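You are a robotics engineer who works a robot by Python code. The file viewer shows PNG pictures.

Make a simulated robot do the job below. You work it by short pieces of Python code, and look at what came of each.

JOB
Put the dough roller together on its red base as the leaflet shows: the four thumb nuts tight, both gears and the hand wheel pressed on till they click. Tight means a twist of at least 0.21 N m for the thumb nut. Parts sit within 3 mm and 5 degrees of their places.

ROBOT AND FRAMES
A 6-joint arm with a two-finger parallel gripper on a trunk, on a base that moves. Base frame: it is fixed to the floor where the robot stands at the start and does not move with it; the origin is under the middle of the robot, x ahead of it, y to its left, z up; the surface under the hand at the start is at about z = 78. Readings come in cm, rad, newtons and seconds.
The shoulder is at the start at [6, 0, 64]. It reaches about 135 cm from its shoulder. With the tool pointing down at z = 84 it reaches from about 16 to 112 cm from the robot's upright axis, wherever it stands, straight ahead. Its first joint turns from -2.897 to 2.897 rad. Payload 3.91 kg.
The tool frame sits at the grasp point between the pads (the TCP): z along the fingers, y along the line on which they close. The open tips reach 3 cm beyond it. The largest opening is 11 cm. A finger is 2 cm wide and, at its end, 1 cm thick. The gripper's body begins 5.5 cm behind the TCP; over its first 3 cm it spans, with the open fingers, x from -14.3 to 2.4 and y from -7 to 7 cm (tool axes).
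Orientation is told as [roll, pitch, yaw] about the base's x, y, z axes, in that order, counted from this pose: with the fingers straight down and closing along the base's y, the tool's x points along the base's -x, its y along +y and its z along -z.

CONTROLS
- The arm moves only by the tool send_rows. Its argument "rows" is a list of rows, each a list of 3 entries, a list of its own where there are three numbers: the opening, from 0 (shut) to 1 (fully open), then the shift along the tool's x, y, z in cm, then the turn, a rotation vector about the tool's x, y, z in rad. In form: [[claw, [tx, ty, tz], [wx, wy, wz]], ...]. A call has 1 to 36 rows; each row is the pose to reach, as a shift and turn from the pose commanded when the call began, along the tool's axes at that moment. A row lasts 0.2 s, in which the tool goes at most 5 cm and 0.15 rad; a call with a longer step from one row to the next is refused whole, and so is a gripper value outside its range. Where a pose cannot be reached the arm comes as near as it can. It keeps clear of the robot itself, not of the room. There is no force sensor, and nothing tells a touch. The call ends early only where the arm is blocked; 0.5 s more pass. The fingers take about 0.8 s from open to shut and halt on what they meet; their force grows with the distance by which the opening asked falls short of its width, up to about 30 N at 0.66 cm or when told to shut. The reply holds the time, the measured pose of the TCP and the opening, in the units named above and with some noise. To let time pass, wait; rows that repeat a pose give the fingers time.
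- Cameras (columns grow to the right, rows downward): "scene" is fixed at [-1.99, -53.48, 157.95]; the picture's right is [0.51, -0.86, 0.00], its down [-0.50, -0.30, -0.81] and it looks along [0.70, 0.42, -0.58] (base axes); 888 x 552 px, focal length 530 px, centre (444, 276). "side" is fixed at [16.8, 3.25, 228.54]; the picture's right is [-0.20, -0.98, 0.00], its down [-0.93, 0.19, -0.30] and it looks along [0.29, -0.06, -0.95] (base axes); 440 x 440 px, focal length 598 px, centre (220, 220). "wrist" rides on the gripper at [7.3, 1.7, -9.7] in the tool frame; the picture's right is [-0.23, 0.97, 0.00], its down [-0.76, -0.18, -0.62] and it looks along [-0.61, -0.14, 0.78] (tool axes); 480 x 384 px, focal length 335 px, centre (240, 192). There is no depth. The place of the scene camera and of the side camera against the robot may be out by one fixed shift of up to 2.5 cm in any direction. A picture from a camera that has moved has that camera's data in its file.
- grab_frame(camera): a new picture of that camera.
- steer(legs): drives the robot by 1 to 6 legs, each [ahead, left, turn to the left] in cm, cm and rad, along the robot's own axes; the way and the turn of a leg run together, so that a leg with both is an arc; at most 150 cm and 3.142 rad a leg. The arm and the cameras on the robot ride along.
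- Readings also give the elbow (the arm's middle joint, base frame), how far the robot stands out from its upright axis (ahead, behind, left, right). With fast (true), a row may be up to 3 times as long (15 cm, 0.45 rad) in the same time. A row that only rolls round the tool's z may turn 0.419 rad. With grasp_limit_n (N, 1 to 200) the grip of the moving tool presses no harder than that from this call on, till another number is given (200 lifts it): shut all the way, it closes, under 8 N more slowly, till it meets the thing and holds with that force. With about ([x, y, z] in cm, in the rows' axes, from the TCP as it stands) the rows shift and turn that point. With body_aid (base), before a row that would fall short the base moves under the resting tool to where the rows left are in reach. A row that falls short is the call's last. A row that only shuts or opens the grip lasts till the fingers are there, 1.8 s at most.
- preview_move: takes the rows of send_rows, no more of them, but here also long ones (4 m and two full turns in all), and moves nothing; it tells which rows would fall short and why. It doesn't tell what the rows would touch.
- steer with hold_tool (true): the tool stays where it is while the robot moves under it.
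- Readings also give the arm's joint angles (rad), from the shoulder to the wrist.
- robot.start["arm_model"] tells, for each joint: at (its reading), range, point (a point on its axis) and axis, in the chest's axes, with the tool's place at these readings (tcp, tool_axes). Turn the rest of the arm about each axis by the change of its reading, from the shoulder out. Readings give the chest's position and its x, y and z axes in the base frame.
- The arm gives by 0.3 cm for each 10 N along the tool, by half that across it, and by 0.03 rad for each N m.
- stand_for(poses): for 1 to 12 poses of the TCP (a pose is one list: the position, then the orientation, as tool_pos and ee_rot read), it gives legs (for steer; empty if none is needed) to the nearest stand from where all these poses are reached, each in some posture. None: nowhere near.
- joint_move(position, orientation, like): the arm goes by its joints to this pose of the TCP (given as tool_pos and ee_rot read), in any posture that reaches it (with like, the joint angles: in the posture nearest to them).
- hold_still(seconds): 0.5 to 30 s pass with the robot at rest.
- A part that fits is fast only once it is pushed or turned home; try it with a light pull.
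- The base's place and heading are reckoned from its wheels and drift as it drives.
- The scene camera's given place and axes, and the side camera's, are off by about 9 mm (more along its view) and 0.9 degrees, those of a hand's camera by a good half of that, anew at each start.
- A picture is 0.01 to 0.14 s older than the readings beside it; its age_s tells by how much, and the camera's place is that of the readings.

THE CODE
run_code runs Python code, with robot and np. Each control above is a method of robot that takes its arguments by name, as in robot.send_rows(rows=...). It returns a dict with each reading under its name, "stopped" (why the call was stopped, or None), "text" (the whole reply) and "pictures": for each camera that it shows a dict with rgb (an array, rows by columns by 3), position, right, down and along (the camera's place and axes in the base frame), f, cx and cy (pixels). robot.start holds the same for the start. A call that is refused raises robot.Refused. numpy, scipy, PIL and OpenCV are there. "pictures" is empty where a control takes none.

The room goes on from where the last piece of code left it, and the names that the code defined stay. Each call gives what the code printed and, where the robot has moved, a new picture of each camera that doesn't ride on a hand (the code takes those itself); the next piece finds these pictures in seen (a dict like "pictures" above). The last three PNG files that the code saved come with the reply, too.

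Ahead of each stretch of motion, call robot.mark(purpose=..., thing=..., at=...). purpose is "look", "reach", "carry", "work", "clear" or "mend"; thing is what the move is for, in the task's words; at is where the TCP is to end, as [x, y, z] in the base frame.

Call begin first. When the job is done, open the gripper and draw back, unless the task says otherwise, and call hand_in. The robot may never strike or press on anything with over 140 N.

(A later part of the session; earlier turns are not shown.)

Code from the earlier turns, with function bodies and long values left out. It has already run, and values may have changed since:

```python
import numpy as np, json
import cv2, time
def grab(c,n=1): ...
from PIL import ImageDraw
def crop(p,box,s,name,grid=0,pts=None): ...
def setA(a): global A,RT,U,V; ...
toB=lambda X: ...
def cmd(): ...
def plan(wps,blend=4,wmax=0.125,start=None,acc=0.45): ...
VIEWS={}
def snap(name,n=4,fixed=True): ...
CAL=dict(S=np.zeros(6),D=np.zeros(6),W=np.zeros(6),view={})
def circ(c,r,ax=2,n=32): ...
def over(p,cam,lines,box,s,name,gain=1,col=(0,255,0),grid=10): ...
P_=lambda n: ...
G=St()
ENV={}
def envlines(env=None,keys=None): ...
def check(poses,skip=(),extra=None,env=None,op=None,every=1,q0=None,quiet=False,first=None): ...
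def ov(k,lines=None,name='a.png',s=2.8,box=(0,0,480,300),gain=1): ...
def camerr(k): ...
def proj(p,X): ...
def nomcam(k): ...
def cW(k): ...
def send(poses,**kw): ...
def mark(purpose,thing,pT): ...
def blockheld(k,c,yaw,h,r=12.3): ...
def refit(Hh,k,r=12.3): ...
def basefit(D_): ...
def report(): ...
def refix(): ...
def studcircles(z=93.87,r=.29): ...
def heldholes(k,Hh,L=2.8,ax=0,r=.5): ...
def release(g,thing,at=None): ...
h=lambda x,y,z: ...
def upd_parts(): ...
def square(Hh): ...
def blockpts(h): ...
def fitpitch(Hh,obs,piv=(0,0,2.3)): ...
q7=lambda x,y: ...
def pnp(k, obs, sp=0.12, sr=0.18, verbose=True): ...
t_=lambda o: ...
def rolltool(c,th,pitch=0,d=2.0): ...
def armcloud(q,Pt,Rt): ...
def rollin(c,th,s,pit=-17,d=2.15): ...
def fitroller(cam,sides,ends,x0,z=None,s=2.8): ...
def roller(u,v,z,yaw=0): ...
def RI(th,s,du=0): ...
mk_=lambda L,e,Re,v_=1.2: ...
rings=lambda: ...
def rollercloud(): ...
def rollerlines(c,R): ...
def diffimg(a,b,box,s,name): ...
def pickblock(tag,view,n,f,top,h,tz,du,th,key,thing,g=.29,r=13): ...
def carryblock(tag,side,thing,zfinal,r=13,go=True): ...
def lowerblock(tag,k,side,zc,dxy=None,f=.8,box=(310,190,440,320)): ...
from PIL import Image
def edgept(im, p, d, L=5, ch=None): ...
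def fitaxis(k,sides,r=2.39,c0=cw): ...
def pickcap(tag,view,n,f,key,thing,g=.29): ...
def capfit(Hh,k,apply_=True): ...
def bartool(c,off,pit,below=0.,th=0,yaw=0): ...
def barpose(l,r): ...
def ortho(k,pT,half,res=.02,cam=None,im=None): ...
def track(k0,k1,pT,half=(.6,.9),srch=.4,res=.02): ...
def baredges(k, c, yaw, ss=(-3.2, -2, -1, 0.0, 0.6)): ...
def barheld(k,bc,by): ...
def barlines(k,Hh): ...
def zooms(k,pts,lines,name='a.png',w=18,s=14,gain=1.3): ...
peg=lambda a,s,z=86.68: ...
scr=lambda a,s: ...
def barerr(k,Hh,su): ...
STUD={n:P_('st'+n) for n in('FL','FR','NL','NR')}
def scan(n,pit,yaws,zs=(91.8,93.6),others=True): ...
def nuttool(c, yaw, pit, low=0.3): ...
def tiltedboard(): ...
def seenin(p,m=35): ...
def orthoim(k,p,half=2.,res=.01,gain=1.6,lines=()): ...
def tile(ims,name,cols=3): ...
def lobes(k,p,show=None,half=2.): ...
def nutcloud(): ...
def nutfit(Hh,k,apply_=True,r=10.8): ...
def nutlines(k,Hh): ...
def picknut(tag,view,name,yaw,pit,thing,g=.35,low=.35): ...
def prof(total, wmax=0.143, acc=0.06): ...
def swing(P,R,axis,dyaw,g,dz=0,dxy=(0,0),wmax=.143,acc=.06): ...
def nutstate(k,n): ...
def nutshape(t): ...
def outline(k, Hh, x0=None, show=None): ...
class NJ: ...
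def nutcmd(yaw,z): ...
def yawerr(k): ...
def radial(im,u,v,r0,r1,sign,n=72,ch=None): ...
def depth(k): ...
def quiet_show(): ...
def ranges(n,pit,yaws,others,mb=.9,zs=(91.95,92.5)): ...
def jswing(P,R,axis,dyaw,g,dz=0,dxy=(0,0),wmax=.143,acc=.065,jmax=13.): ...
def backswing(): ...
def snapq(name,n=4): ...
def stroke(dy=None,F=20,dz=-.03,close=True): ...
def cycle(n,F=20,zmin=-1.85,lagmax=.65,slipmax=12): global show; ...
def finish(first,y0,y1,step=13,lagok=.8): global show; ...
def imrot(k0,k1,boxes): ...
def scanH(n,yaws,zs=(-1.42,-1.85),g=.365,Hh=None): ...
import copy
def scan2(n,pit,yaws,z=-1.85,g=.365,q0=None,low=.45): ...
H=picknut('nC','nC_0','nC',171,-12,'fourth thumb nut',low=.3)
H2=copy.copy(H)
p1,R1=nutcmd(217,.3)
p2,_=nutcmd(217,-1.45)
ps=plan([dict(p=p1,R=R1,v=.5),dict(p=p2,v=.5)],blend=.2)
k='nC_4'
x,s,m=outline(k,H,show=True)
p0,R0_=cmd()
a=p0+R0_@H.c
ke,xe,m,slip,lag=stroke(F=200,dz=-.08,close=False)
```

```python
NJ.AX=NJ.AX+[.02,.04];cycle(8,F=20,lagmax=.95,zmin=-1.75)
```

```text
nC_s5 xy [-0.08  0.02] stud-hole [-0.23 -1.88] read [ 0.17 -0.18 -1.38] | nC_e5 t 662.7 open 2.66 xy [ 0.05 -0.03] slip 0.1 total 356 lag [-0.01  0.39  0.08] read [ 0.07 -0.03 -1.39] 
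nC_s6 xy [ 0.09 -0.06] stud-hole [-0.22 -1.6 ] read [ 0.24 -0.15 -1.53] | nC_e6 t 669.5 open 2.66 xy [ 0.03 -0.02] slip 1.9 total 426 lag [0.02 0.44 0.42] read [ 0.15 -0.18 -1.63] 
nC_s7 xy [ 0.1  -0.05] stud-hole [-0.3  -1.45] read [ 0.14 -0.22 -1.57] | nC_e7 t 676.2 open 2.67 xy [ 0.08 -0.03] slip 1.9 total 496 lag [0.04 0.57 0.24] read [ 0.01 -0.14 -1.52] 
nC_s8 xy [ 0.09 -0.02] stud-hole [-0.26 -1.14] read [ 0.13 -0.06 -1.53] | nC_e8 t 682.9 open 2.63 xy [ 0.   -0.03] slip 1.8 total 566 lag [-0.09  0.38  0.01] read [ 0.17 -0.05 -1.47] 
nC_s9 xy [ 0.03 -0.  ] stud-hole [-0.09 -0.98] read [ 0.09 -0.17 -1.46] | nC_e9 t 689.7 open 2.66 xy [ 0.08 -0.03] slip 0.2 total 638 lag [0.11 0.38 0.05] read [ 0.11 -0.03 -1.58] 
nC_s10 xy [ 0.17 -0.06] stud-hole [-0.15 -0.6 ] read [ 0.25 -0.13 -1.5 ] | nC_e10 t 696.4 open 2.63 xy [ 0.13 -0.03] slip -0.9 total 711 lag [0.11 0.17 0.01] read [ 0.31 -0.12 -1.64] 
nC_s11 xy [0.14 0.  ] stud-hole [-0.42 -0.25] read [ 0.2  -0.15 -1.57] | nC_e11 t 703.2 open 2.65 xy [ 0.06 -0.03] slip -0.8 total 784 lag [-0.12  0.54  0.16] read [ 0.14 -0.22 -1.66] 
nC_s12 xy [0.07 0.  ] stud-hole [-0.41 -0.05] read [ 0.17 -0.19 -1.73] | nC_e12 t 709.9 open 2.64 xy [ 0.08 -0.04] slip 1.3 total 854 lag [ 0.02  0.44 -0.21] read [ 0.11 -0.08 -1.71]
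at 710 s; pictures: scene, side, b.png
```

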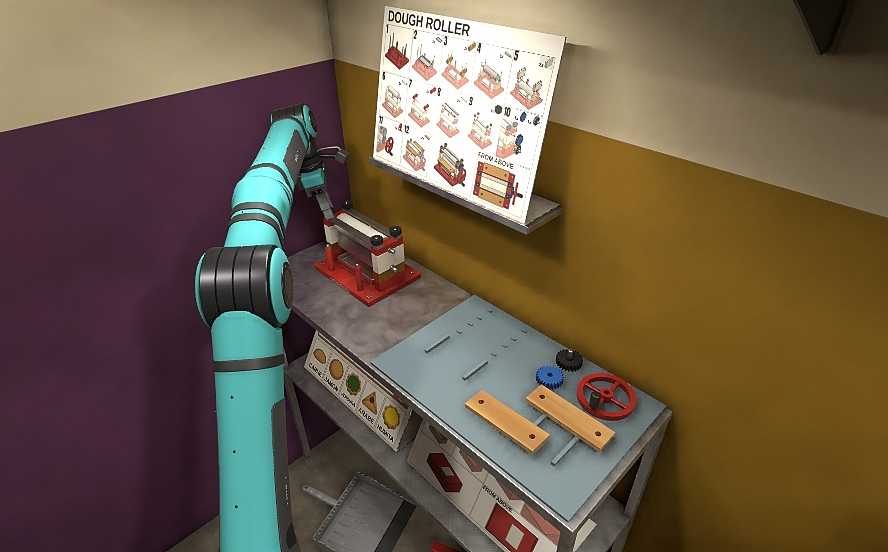

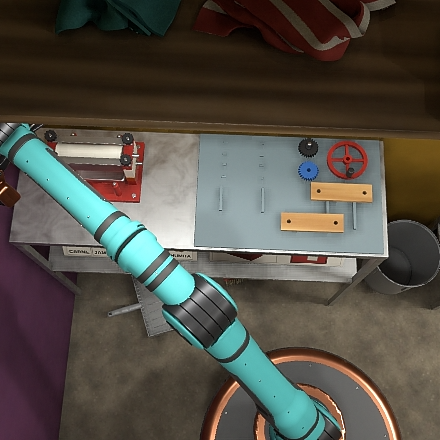

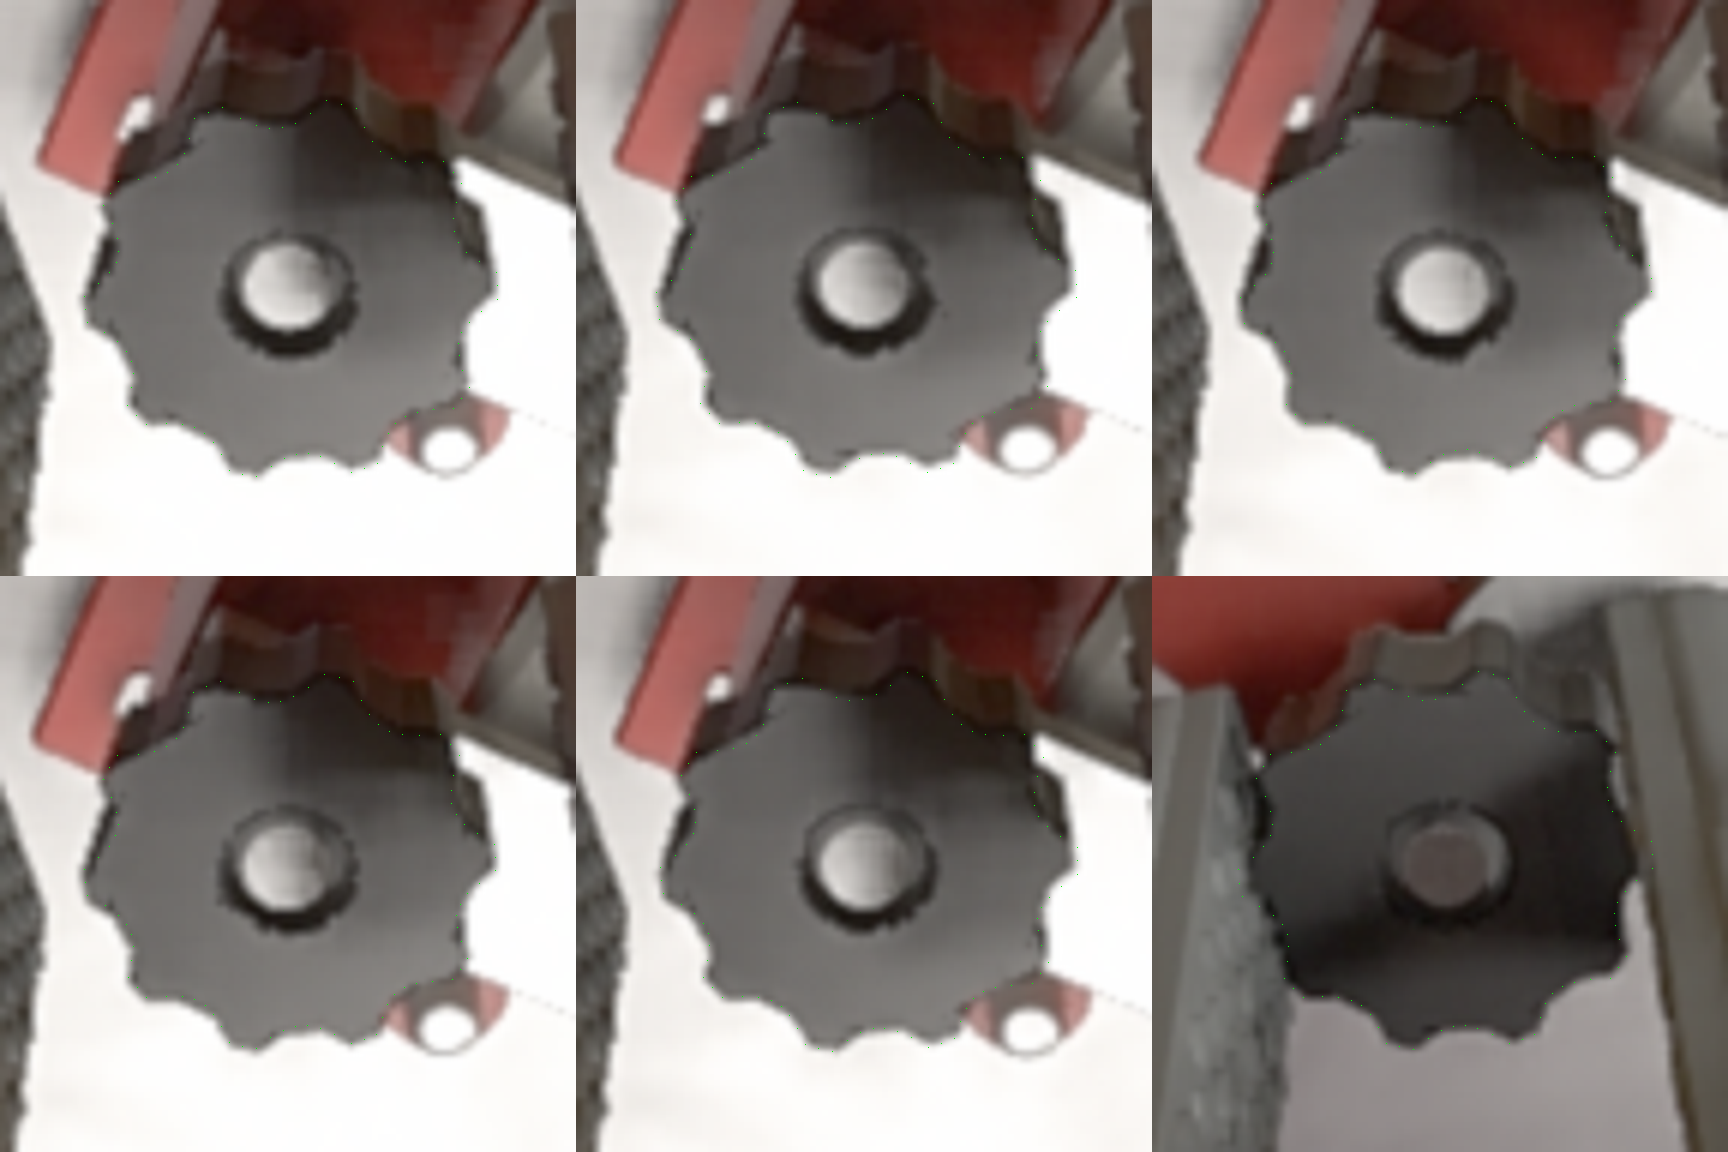

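```python
cycle(8,F=20,lagmax=.9,zmin=-1.75)
lag=yawerr(f'nC_e{NJ.i}')[2]
if lag<.9 and NJ.i==20: finish(36,217,145,step=12,lagok=1.05)
```

```text
nC_s13 xy [ 0.13 -0.05] stud-hole [-0.26  0.16] read [ 0.17 -0.1  -1.72] | nC_e13 t 716.6 open 2.61 xy [ 0.11 -0.05] slip 0.6 total 926 lag [0.23 0.15 0.32] read [ 0.15 -0.18 -1.63] 
nC_s14 xy [ 0.08 -0.02] stud-hole [-0.26  0.14] read [ 0.15 -0.24 -1.77] | nC_e14 t 723.3 open 2.63 xy [ 0.08 -0.05] slip 0.2 total 997 lag [0.1  0.45 0.04] read [ 0.14 -0.06 -1.76] 
nC_s15 xy [0.16 0.02] stud-hole [-0.41  0.53] read [ 0.19 -0.13 -1.8 ] | nC_e15 t 730.1 open 2.62 xy [ 0.05 -0.04] slip 2.4 total 1067 lag [0.09 0.53 0.02] read [ 0.12 -0.09 -1.76] 
nC_s16 xy [0.1  0.02] stud-hole [-0.53  0.71] read [ 0.28 -0.05 -1.59] | nC_e16 t 736.8 open 2.65 xy [ 0.05 -0.03] slip 0.1 total 1139 lag [0.   0.31 0.21] read [ 0.17 -0.09 -1.67] 
nC_s17 xy [0.01 0.11] stud-hole [-0.57  1.03] read [ 0.06 -0.16 -1.7 ] | nC_e17 t 743.5 open 2.63 xy [ 0.1  -0.05] slip -2.6 total 1214 lag [-0.06  0.43  0.07] read [ 0.02 -0.06 -1.79] 
nC_s18 xy [0.17 0.  ] stud-hole [-0.35  1.21] read [ 0.37 -0.02 -1.74] | nC_e18 t 750.1 open 2.64 xy [ 0.11 -0.04] slip 0.9 total 1285 lag [-0.01  0.39 -0.03] read [ 0.12 -0.14 -1.63] 
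nC_s19 xy [0.15 0.06] stud-hole [-0.35  1.41] read [ 0.17 -0.05 -1.69] | nC_e19 t 756.8 open 2.63 xy [ 0.14 -0.03] slip -0.0 total 1357 lag [ 0.13  0.3  -0.11] read [ 0.1  -0.06 -1.73] 
nC_s20 xy [ 0.08 -0.02] stud-hole [-0.37  1.73] read [ 0.12 -0.12 -1.79] | nC_e20 t 763.6 open 2.64 xy [ 0.11 -0.03] slip -0.8 total 1430 lag [-0.05  0.35  0.25] read [ 0.15 -0.1  -1.76] 
nC_e21 t 768.9 open 2.6 xy [0.04 0.03] slip 1.8 total 1464 lag [-0.07  0.08  0.96] read [ 0.23 -0.08 -1.68] 
nC_e21 t 770.0 open 2.6 xy [ 0.15 -0.01] slip -0.8 total 1476 lag [-0.25  0.25  1.45] read [ 0.2  -0.1  -1.68]
at 770 s; pictures: scene, side, b.png
```

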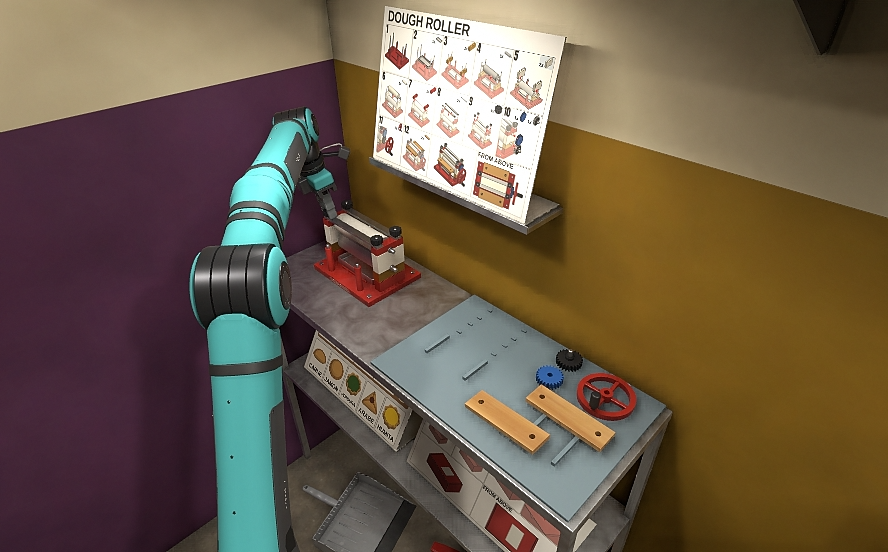

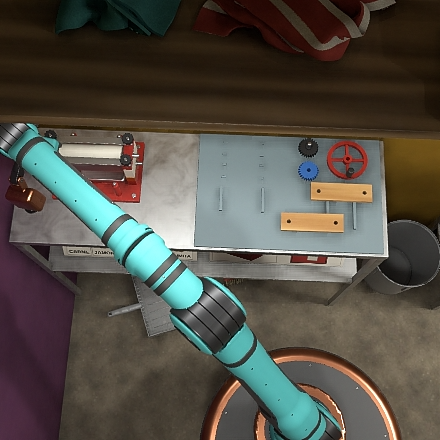

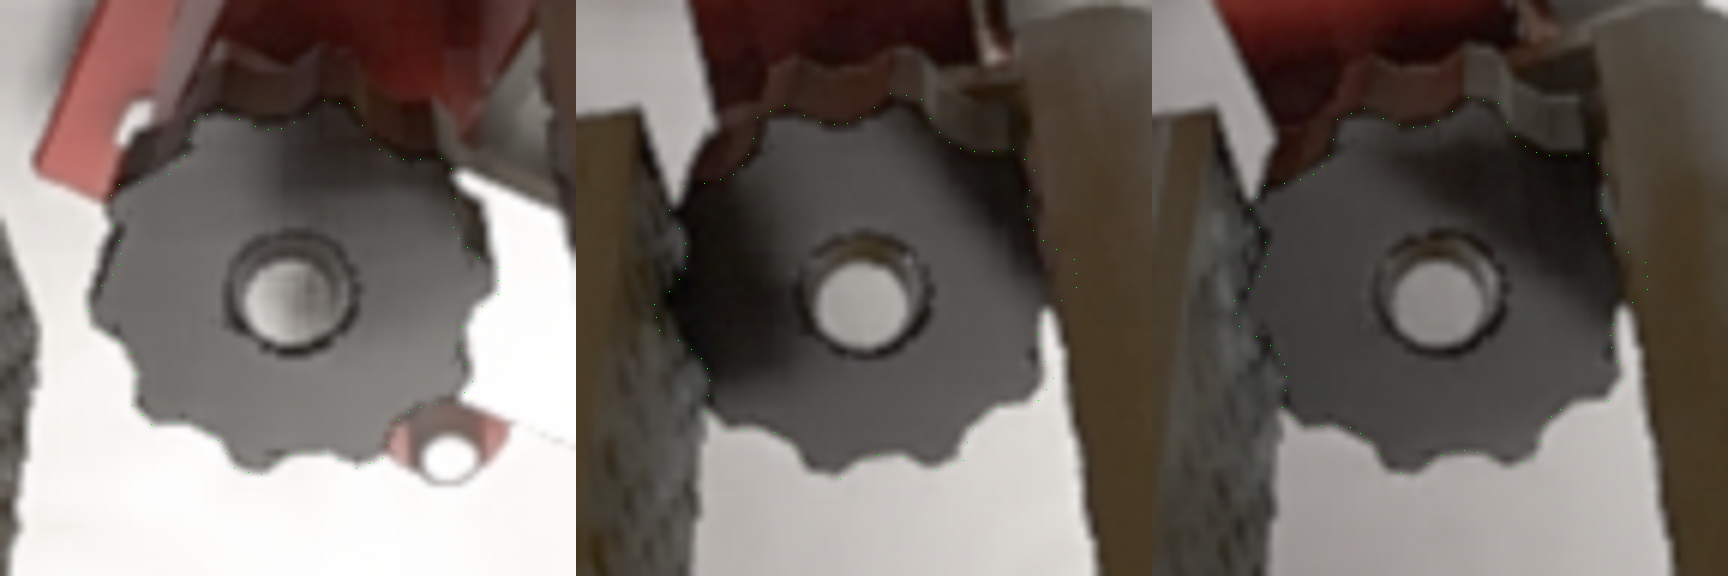

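```python
ENV['nutNL']=[(pr[0],np.array([*STUD['NL'][:2],pr[1][2]]),pr[2],pr[3]) for pr in ENV['nutFR']]
sc=grab('scene',24)
crop(sc,(370,90,550,225),8,'a.png')
crop(sc,(500,335,650,430),9,'b.png')
print(seenin((84.1,-15.1,80),m=10)[:10]);print(seenin((80.97,-25.56,80),m=10)[:10]);print(seenin((77.4,-15.1,80),m=10)[:10])
print(seenin((75.6,28.6,87),m=30)[:20])
print({k:[(p[0],p[1].round(2).tolist(),p[2].round(2).tolist()) for p in v] for k,v in ENV.items() if k in('blue','black','wheel','steel','whiteB','whiteR','redR','brassR','pegs','shelf')});print(list(ENV))
```

```text
[(np.float64(56.5), 'start', 241, 222)]
[(np.float64(26.2), 'nB_0', 27, 45), (np.float64(54.5), 'start', 177, 208)]
[(np.float64(17.9), 'nD_0', 198, 30), (np.float64(52.3), 'start', 241, 191)]
[(np.float64(10.8), 'b1_5', 307, 88), (np.float64(15.1), 'w1_5', 298, 121), (np.float64(17.5), 'r2_5', 290, 78), (np.float64(19.4), 'nB_s22', 328, 223), (np.float64(19.5), 'nB_e21_26', 328, 217), (np.float64(19.6), 'nB_e22', 328, 207), (np.float64(19.7), 'nB_e21_13', 329, 204), (np.float64(19.9), 'nB_e19', 327, 190), (np.float64(20.0), 'nB_e17', 326, 186), (np.float64(20.1), 'nA_s14', 319, 146), (np.float64(20.1), 'nB_e10', 327, 193), (np.float64(20.1), 'nB_e11', 328, 191), (np.float64(20.1), 'nB_e12', 325, 192), (np.float64(20.1), 'nB_e13', 325, 190), (np.float64(20.1), 'nB_e14', 325, 188), (np.float64(20.1), 'nB_e16', 325, 188), (np.float64(20.1), 'nB_e18', 324, 188), (np.float64(20.1), 'nB_e20', 326, 189), (np.float64(20.1), 'nB_e21', 326, 190), (np.float64(20.1), 'nB_e21_0', 326, 190)]
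{'shelf': [('b', [82.75, 15.6, 109.68], [5.75, 22.2, 0.92])], 'pegs': [('c', [69.0, 34.82, 82.7], [0.75, 3.3]), ('c', [69.0, 46.82, 82.7], [0.75, 3.3]), ('c', [82.2, 34.82, 82.7], [0.75, 3.3]), ('c', [82.2, 46.82, 82.7], [0.75, 3.3]), ('c', [69.0, 34.82, 86.3], [0.35, 0.5]), ('c', [69.0, 46.82, 86.3], [0.35, 0.5]), ('c', [82.2, 34.82, 86.3], [0.35, 0.5]), ('c', [82.2, 46.82, 86.3], [0.35, 0.5])], 'blue': [('c', [77.59, -15.16, 79.42], [2.75, 0.7])], 'black': [('c', [84.25, -15.2, 79.42], [2.75, 0.7]), ('c', [84.25, -15.2, 81.0], [0.8, 1.1])], 'wheel': [('c', [81.17, -25.62, 79.2], [5.45, 0.5]), ('c', [81.17, -25.62, 79.5], [1.2, 0.8]), ('c', [76.38, -25.68, 81.5], [0.75, 1.9])], 'brassR': [('b', [75.58, 31.3, 83.56], [4.0, 1.09, 1.15])], 'whiteR': [('b', [75.6, 31.32, 87.27], [4.0, 1.09, 2.43])], 'whiteB': [('c', [75.6, 40.82, 89.72], [2.39, 8.03]), ('c', [75.6, 40.97, 89.72], [0.65, 10.35]), ('c', [75.6, 29.82, 89.72], [0.45, 1.3])], 'redR': [('b', [75.6, 31.32, 90.62], [4.0, 1.09, 0.93])]}
['table', 'mat', 'wall', 'lwall', 'shelf', 'leaflet', 'upper', 'plate', 'ped', 'studs', 'pegs', 'board1', 'board2', 'blue', 'black', 'wheel', 'trayB', 'brassR', 'rails', 'brassL', 'steelB', 'whiteR', 'whiteL', 'whiteB', 'redL', 'redR', 'trails', 'tieF', 'tieN', 'nutNR', 'nutFR', 'nutFL', 'nutNL']
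at 770 s; pictures: a.png, b.png
```

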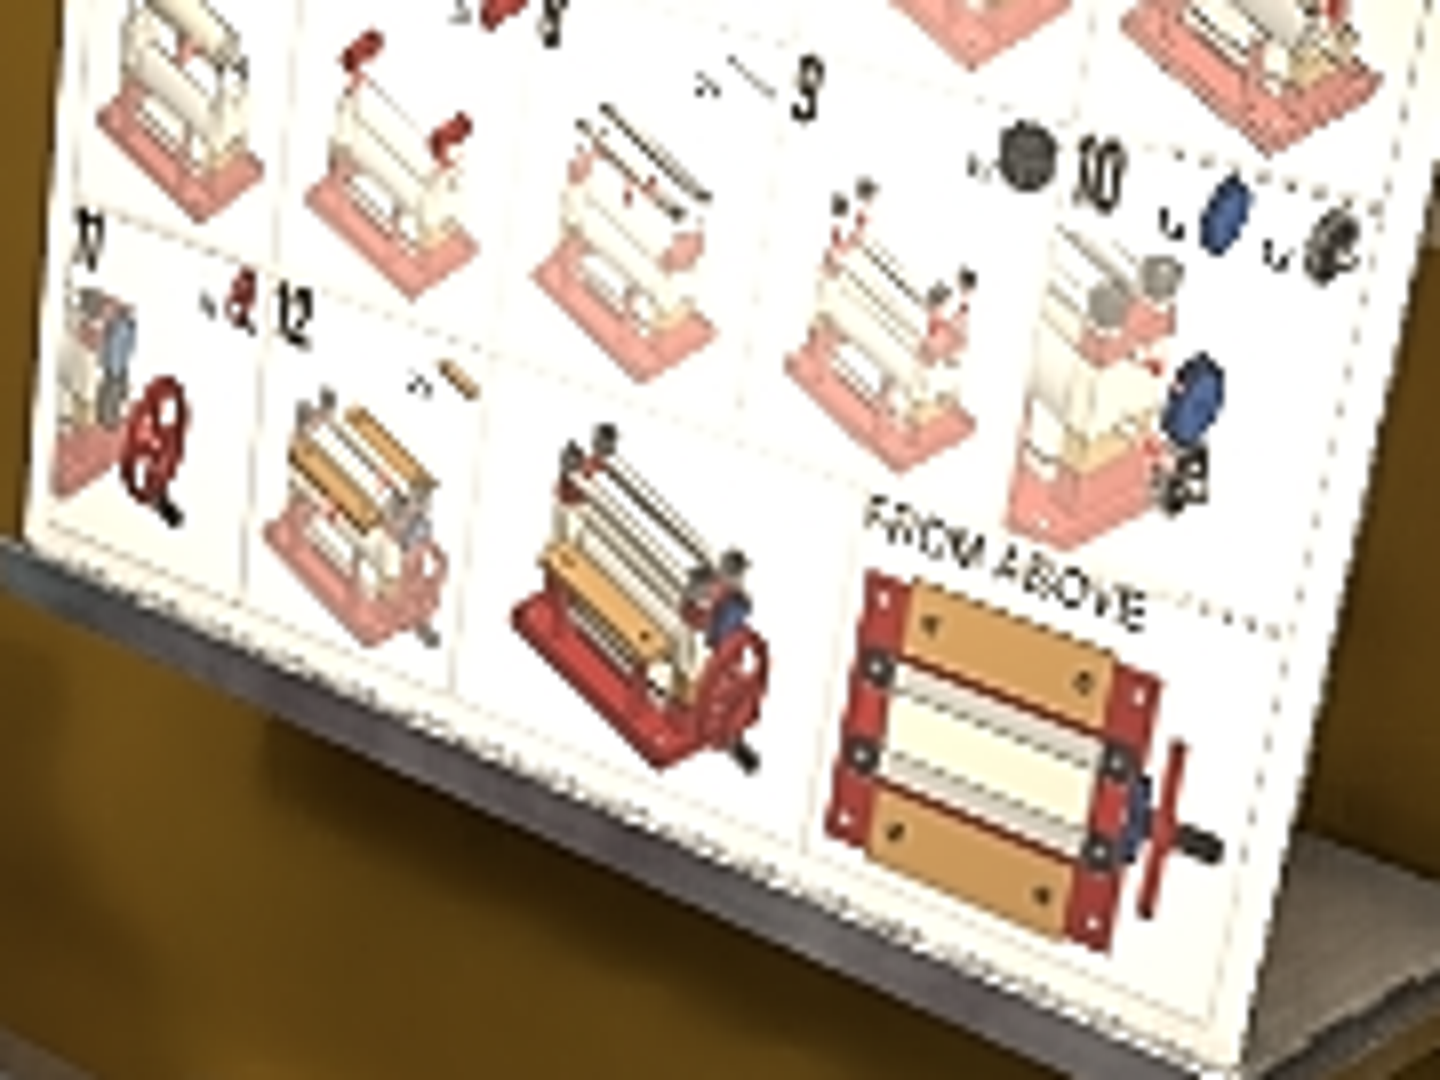

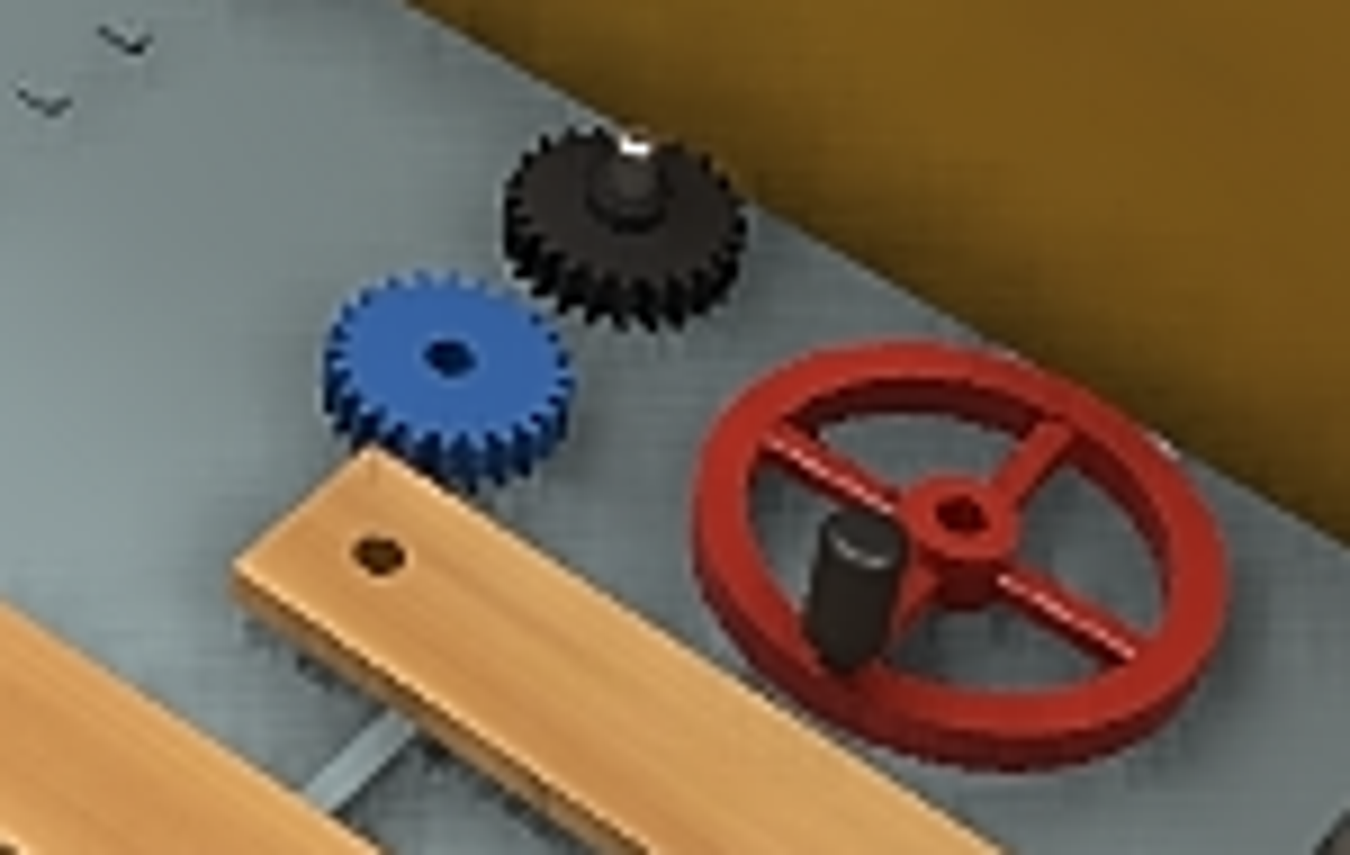

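```python
def orthoP(k,c,ex,ey,half,res=.02,cam=None,im=None,gam=1):
    cam=cam or cW(k);im=VIEWS[k]['w']['rgb'] if im is None else im
    a=np.arange(-half,half+1e-6,res);A,B=np.meshgrid(a,a);X=np.array(c)+A[...,None]*np.array(ex)+B[...,None]*np.array(ey)
    uv=proj(cam,X.reshape(-1,3)@RT.T).reshape(*A.shape,2)
    o=cv2.remap(im.astype(np.float32),(uv[...,0]-.5).astype(np.float32),(uv[...,1]-.5).astype(np.float32),cv2.INTER_CUBIC).clip(0,255)
    return 255*(o/255)**gam
ims=[]
for k in('nD_0','nD_1'):
    o=orthoP(k,P_('blue'),[0,-1,0],[-1,0,0],3.5,.01,gam=.75);m=Image.fromarray(o.astype(np.uint8));d=ImageDraw.Draw(m)
    for r in(.53,2.2,2.65): d.ellipse([350-r*100,350-r*100,350+r*100,350+r*100],outline=(0,255,0))
    ims.append(m)
out=Image.new('RGB',(1402,701));out.paste(ims[0],(0,0));out.paste(ims[1],(701,0));out.save('a.png')
cu,cv=G.cu,G.cv
L=[toB(circ((cu,v,z),.5,1)) for z in(84.85,89.72) for v in(30.22,28.6)]
ims=[]
for k in('nA_s14','nB_s22','nB_e22','r2_5'):
    u,v_=proj(cW(k),toB(np.array([cu,29.2,88])));box=(int(u)-45,int(v_)-45,int(u)+45,int(v_)+45)
    ims.append(over(VIEWS[k]['w'],cW(k),L,box,7,'tmp.png',1.3,grid=10))
out=Image.new('RGB',(1260,1260))
for i,m in enumerate(ims): out.paste(m,(630*(i%2),630*(i//2)))
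out.save('b.png')
import os;os.remove('tmp.png')
```

```text
at 770 s; pictures: a.png, b.png
```

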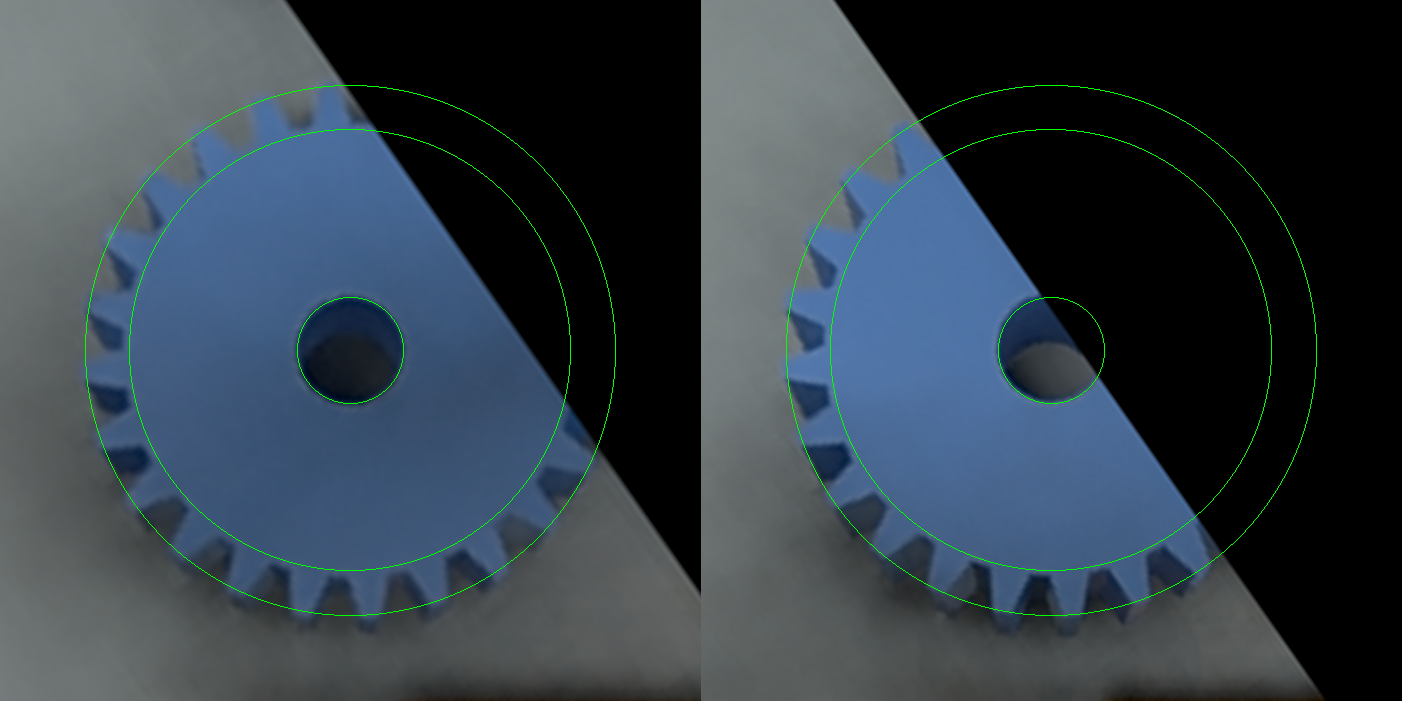

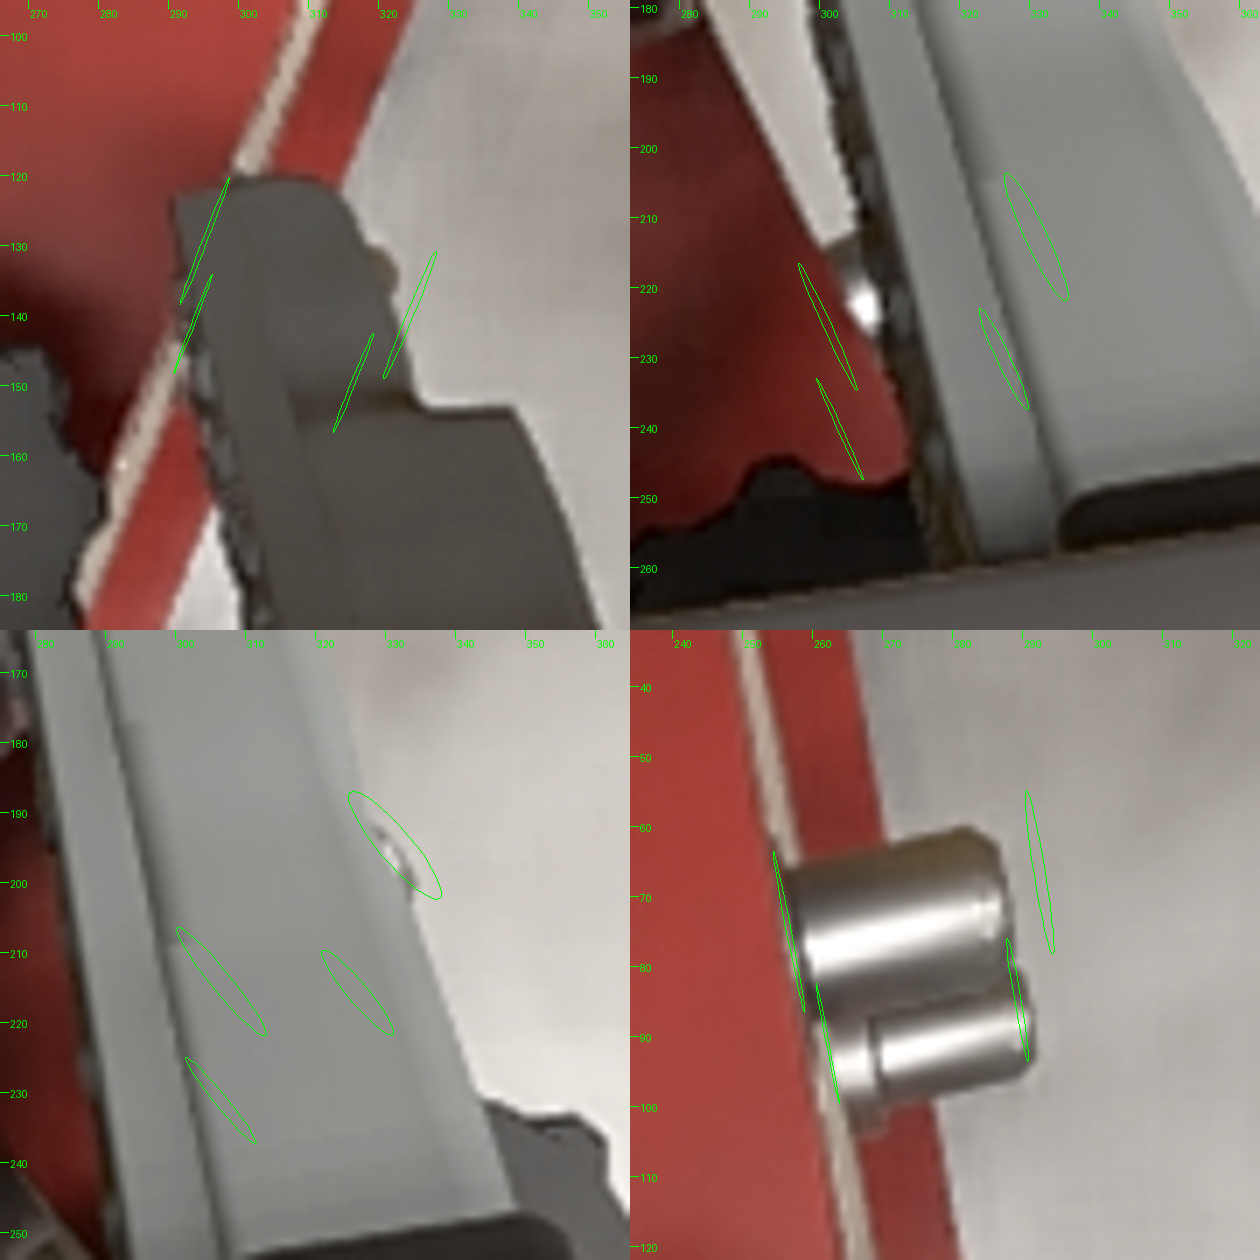

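```python
print([k for k in VIEWS if k[0] in 'rc' or k[:2] in('t1','t2','tb')])
print(ENV['steelB'],vars(G))
ov('r2_5',[],'a.png',gain=1.2,box=(0,0,480,300))
ov('r2_0',[],'b.png',gain=1.2,box=(0,0,480,300))
```

```text
['r1_0', 'r1_1', 'r1_2', 'r1_3', 'r1_5', 'r2_0', 'r2_1', 'r2_2', 'r2_3', 'r2_5', 't2_0', 't2_1', 't2_2', 't2_3', 't2_5', 't2_6', 't1_0', 't1_1', 't1_2', 't1_3', 't1_5']
[('c', array([75.57885796, 40.8011724 , 84.8       ]), array([2.39, 8.03]), array([[ 1.,  0.,  0.],
       [ 0.,  0., -1.],
       [ 0.,  1.,  0.]])), ('c', array([75.57885796, 40.9511724 , 84.8       ]), array([ 0.65, 10.35]), array([[ 1.,  0.,  0.],
       [ 0.,  0., -1.],
       [ 0.,  1.,  0.]])), ('c', array([75.57885796, 29.8011724 , 84.8       ]), array([0.45, 1.3 ]), array([[ 1.,  0.,  0.],
       [ 0.,  0., -1.],
       [ 0.,  1.,  0.]]))] {'mat': 78.68, 'tab': 78.0, 'cu': 75.6, 'cv': 40.82, 'ped': 82.4, 'wall': 87.7, 'lw': 62.4, 'sh': 84.68}
at 770 s; pictures: a.png, b.png
```

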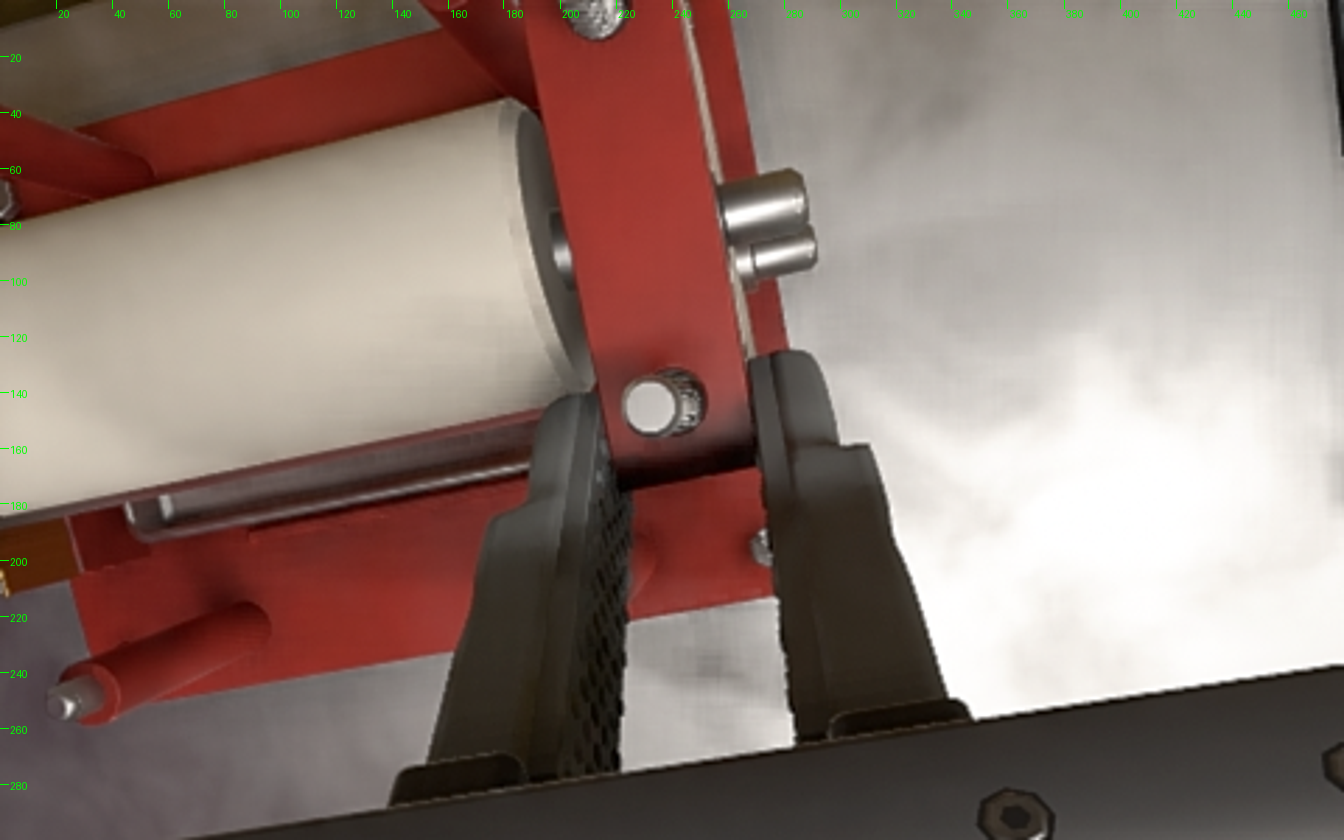

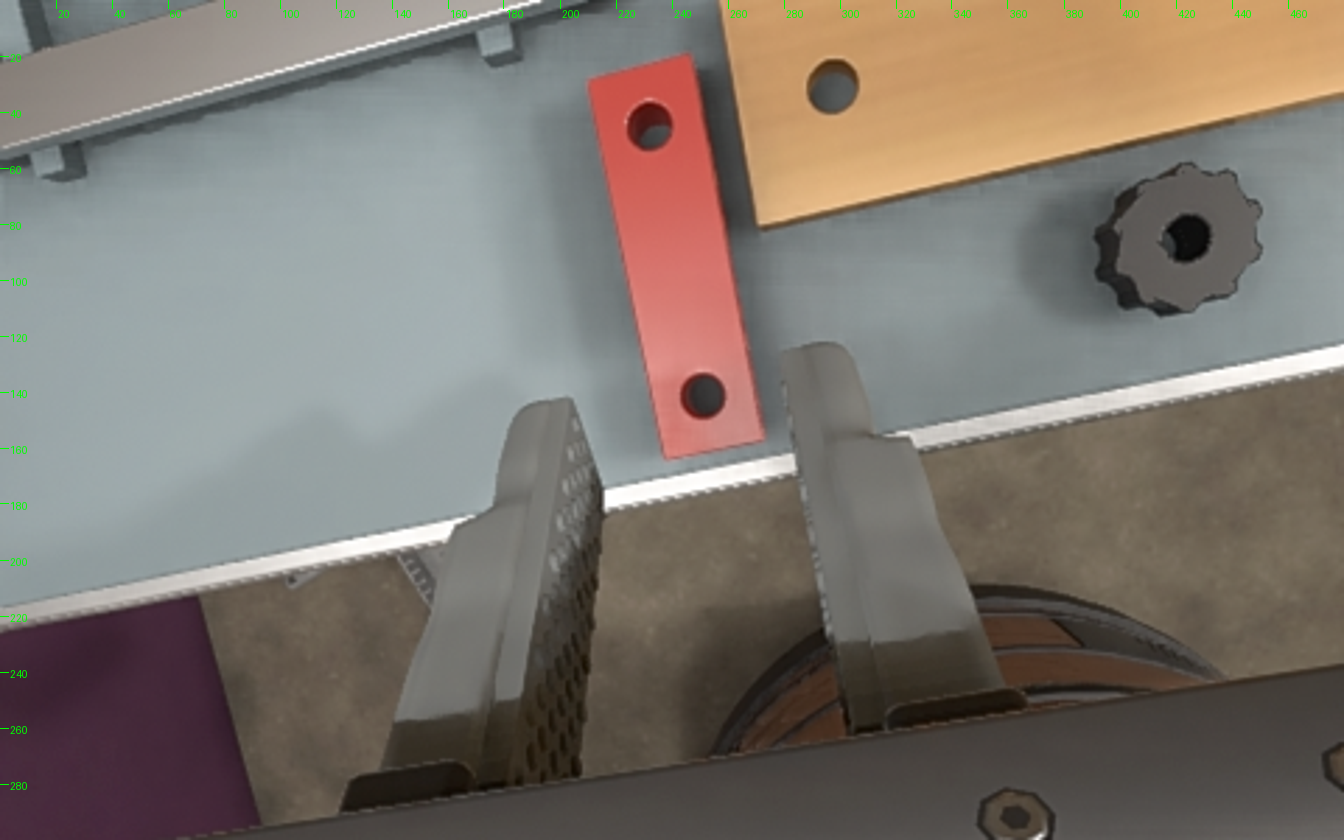

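```python
print([k for k in VIEWS if k[0]!='n'])
def rollerlines(vc,z,sh=10.85,tip=12.25,hl=8.03):
    cu=G.cu;L=[circ((cu,vc+s*hl,z),2.39,1) for s in(-1,1)]+[circ((cu,vc-sh,z),.65,1),circ((cu,vc-tip,z),.42,1),circ((cu,vc+10.5,z),.65,1)]
    return [toB(l) for l in L]
ov('r2_5',rollerlines(G.cv,89.72)+rollerlines(G.cv,84.85)[2:4]+envlines(keys=['redR']),'a.png',gain=1.2,box=(160,20,310,160),s=8)
ov('r1_5',rollerlines(G.cv,89.72)+envlines(keys=['redL']),'b.png',gain=1.2)
```

```text
['start', 'leaf1', 'tray0', 'tray1', 'tray2', 'tray3', 'tray4', 'tray5', 'tray6', 'pre', 'b1_0', 'b1_1', 'b1_2', 'b1_3', 'b1_4', 'b1_5', 'b2_0', 'b2_1', 'b2_2', 'b2_3', 'b2_4', 'b2_5', 's_0', 's_1', 's_2', 's_3', 's_4', 's_5', 's_6', 'w1_0', 'w1_1', 'w1_2', 'w1_3', 'w1_5', 'w2_0', 'w2_1', 'w2_2', 'w2_3', 'w2_5', 'wr_0', 'wr_1', 'wr_2', 'wr_3', 'wr_5', 'r1_0', 'r1_1', 'r1_2', 'r1_3', 'r1_5', 'r2_0', 'r2_1', 'r2_2', 'r2_3', 'r2_5', 't2_0', 't2_1', 't2_2', 't2_3', 't2_5', 't2_6', 't1_0', 't1_1', 't1_2', 't1_3', 't1_5']
at 770 s; pictures: a.png, b.png
```

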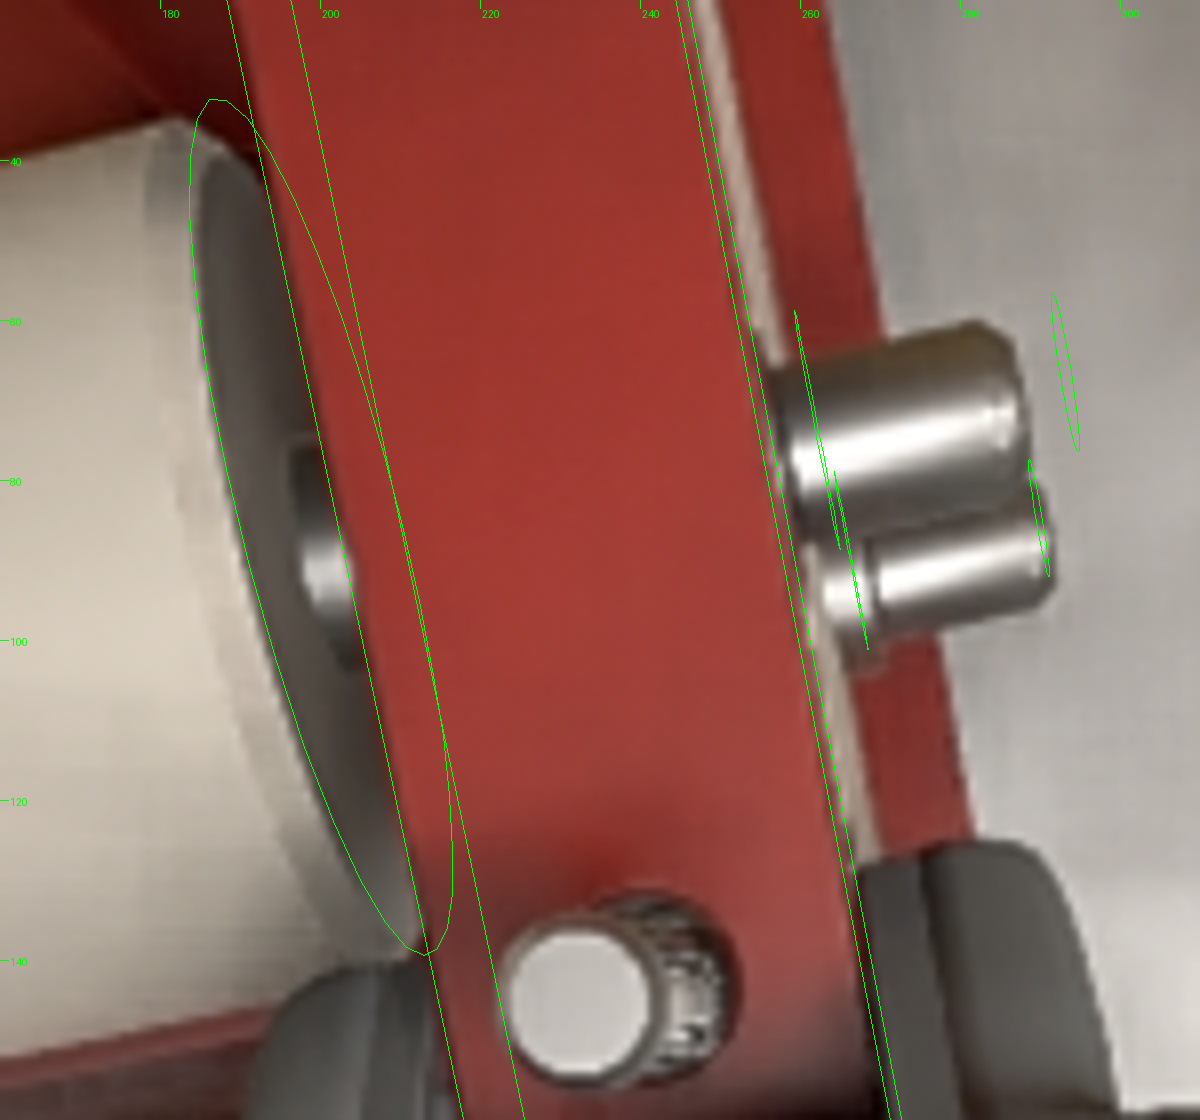

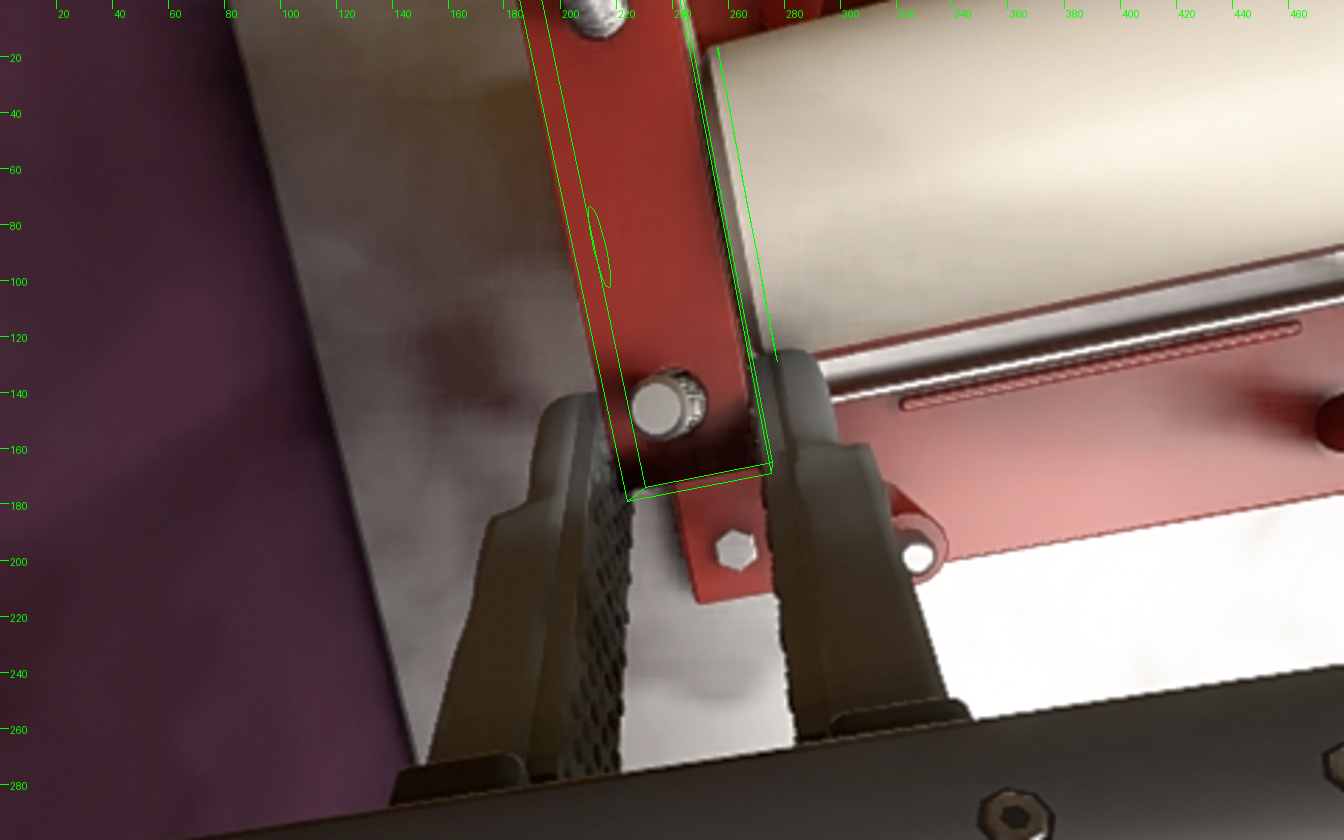

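```python
print({k:(k in CAL['view']) for k in('r1_5','r2_5','wr_5','wr_3','s_5','s_6','s_0','wr_0','t1_5','t2_6')})
im=VIEWS['r2_5']['w']['rgb'];a=radial(im,232.2,145,7,11,-1);print(a)
pnp('r2_5',{tuple(STUD['NR']):a[:2],'pNR':(63/2.8,707/2.8)})
im=VIEWS['r1_5']['w']['rgb'];a=radial(im,233.6,145.5,7,11,-1);print(a)
pnp('r1_5',{tuple(STUD['NL']):a[:2],'pNL':(917/2.8,555/2.8),'sNL':(736/2.8,550/2.8)})
A=ov('r2_5',rollerlines(G.cv+.15,89.72)+rollerlines(G.cv,84.85)[2:4]+envlines(keys=['redR']),'a.png',gain=1.2,box=(160,20,310,160),s=5)
B=ov('r1_5',rollerlines(G.cv+.15,89.72)+envlines(keys=['redL']),'a.png',gain=1.2,box=(170,0,320,140),s=5)
out=Image.new('RGB',(1500,700));out.paste(Image.open('a.png'),(0,0));out.paste(A,(750,0));out.save('a.png')
A=ov('s_0',[],'b.png',gain=1.2,box=(0,0,480,260));B=ov('wr_0',[],'b.png',gain=1.2,box=(0,0,480,260))
out=Image.new('RGB',(A.size[0],2*A.size[1]));out.paste(A,(0,0));out.paste(B,(0,A.size[1]));out.save('b.png')
```

```text
{'r1_5': False, 'r2_5': False, 'wr_5': False, 'wr_3': False, 's_5': False, 's_6': False, 's_0': False, 'wr_0': False, 't1_5': False, 't2_6': False}
[232.28539244 145.43588412   8.83938864]
pnp [-0.12 -1.8  11.72 -8.54 15.23 -7.92] res [ 0.9  0.8 22.5 17.4]
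[234.41975995 146.04365132   8.83527668]
pnp [0.08 0.01 0.09 0.07 0.02 0.01] res [ 0.2  0.1 -0.4  0.   0.2 -0.3]
at 770 s; pictures: a.png, b.png
```

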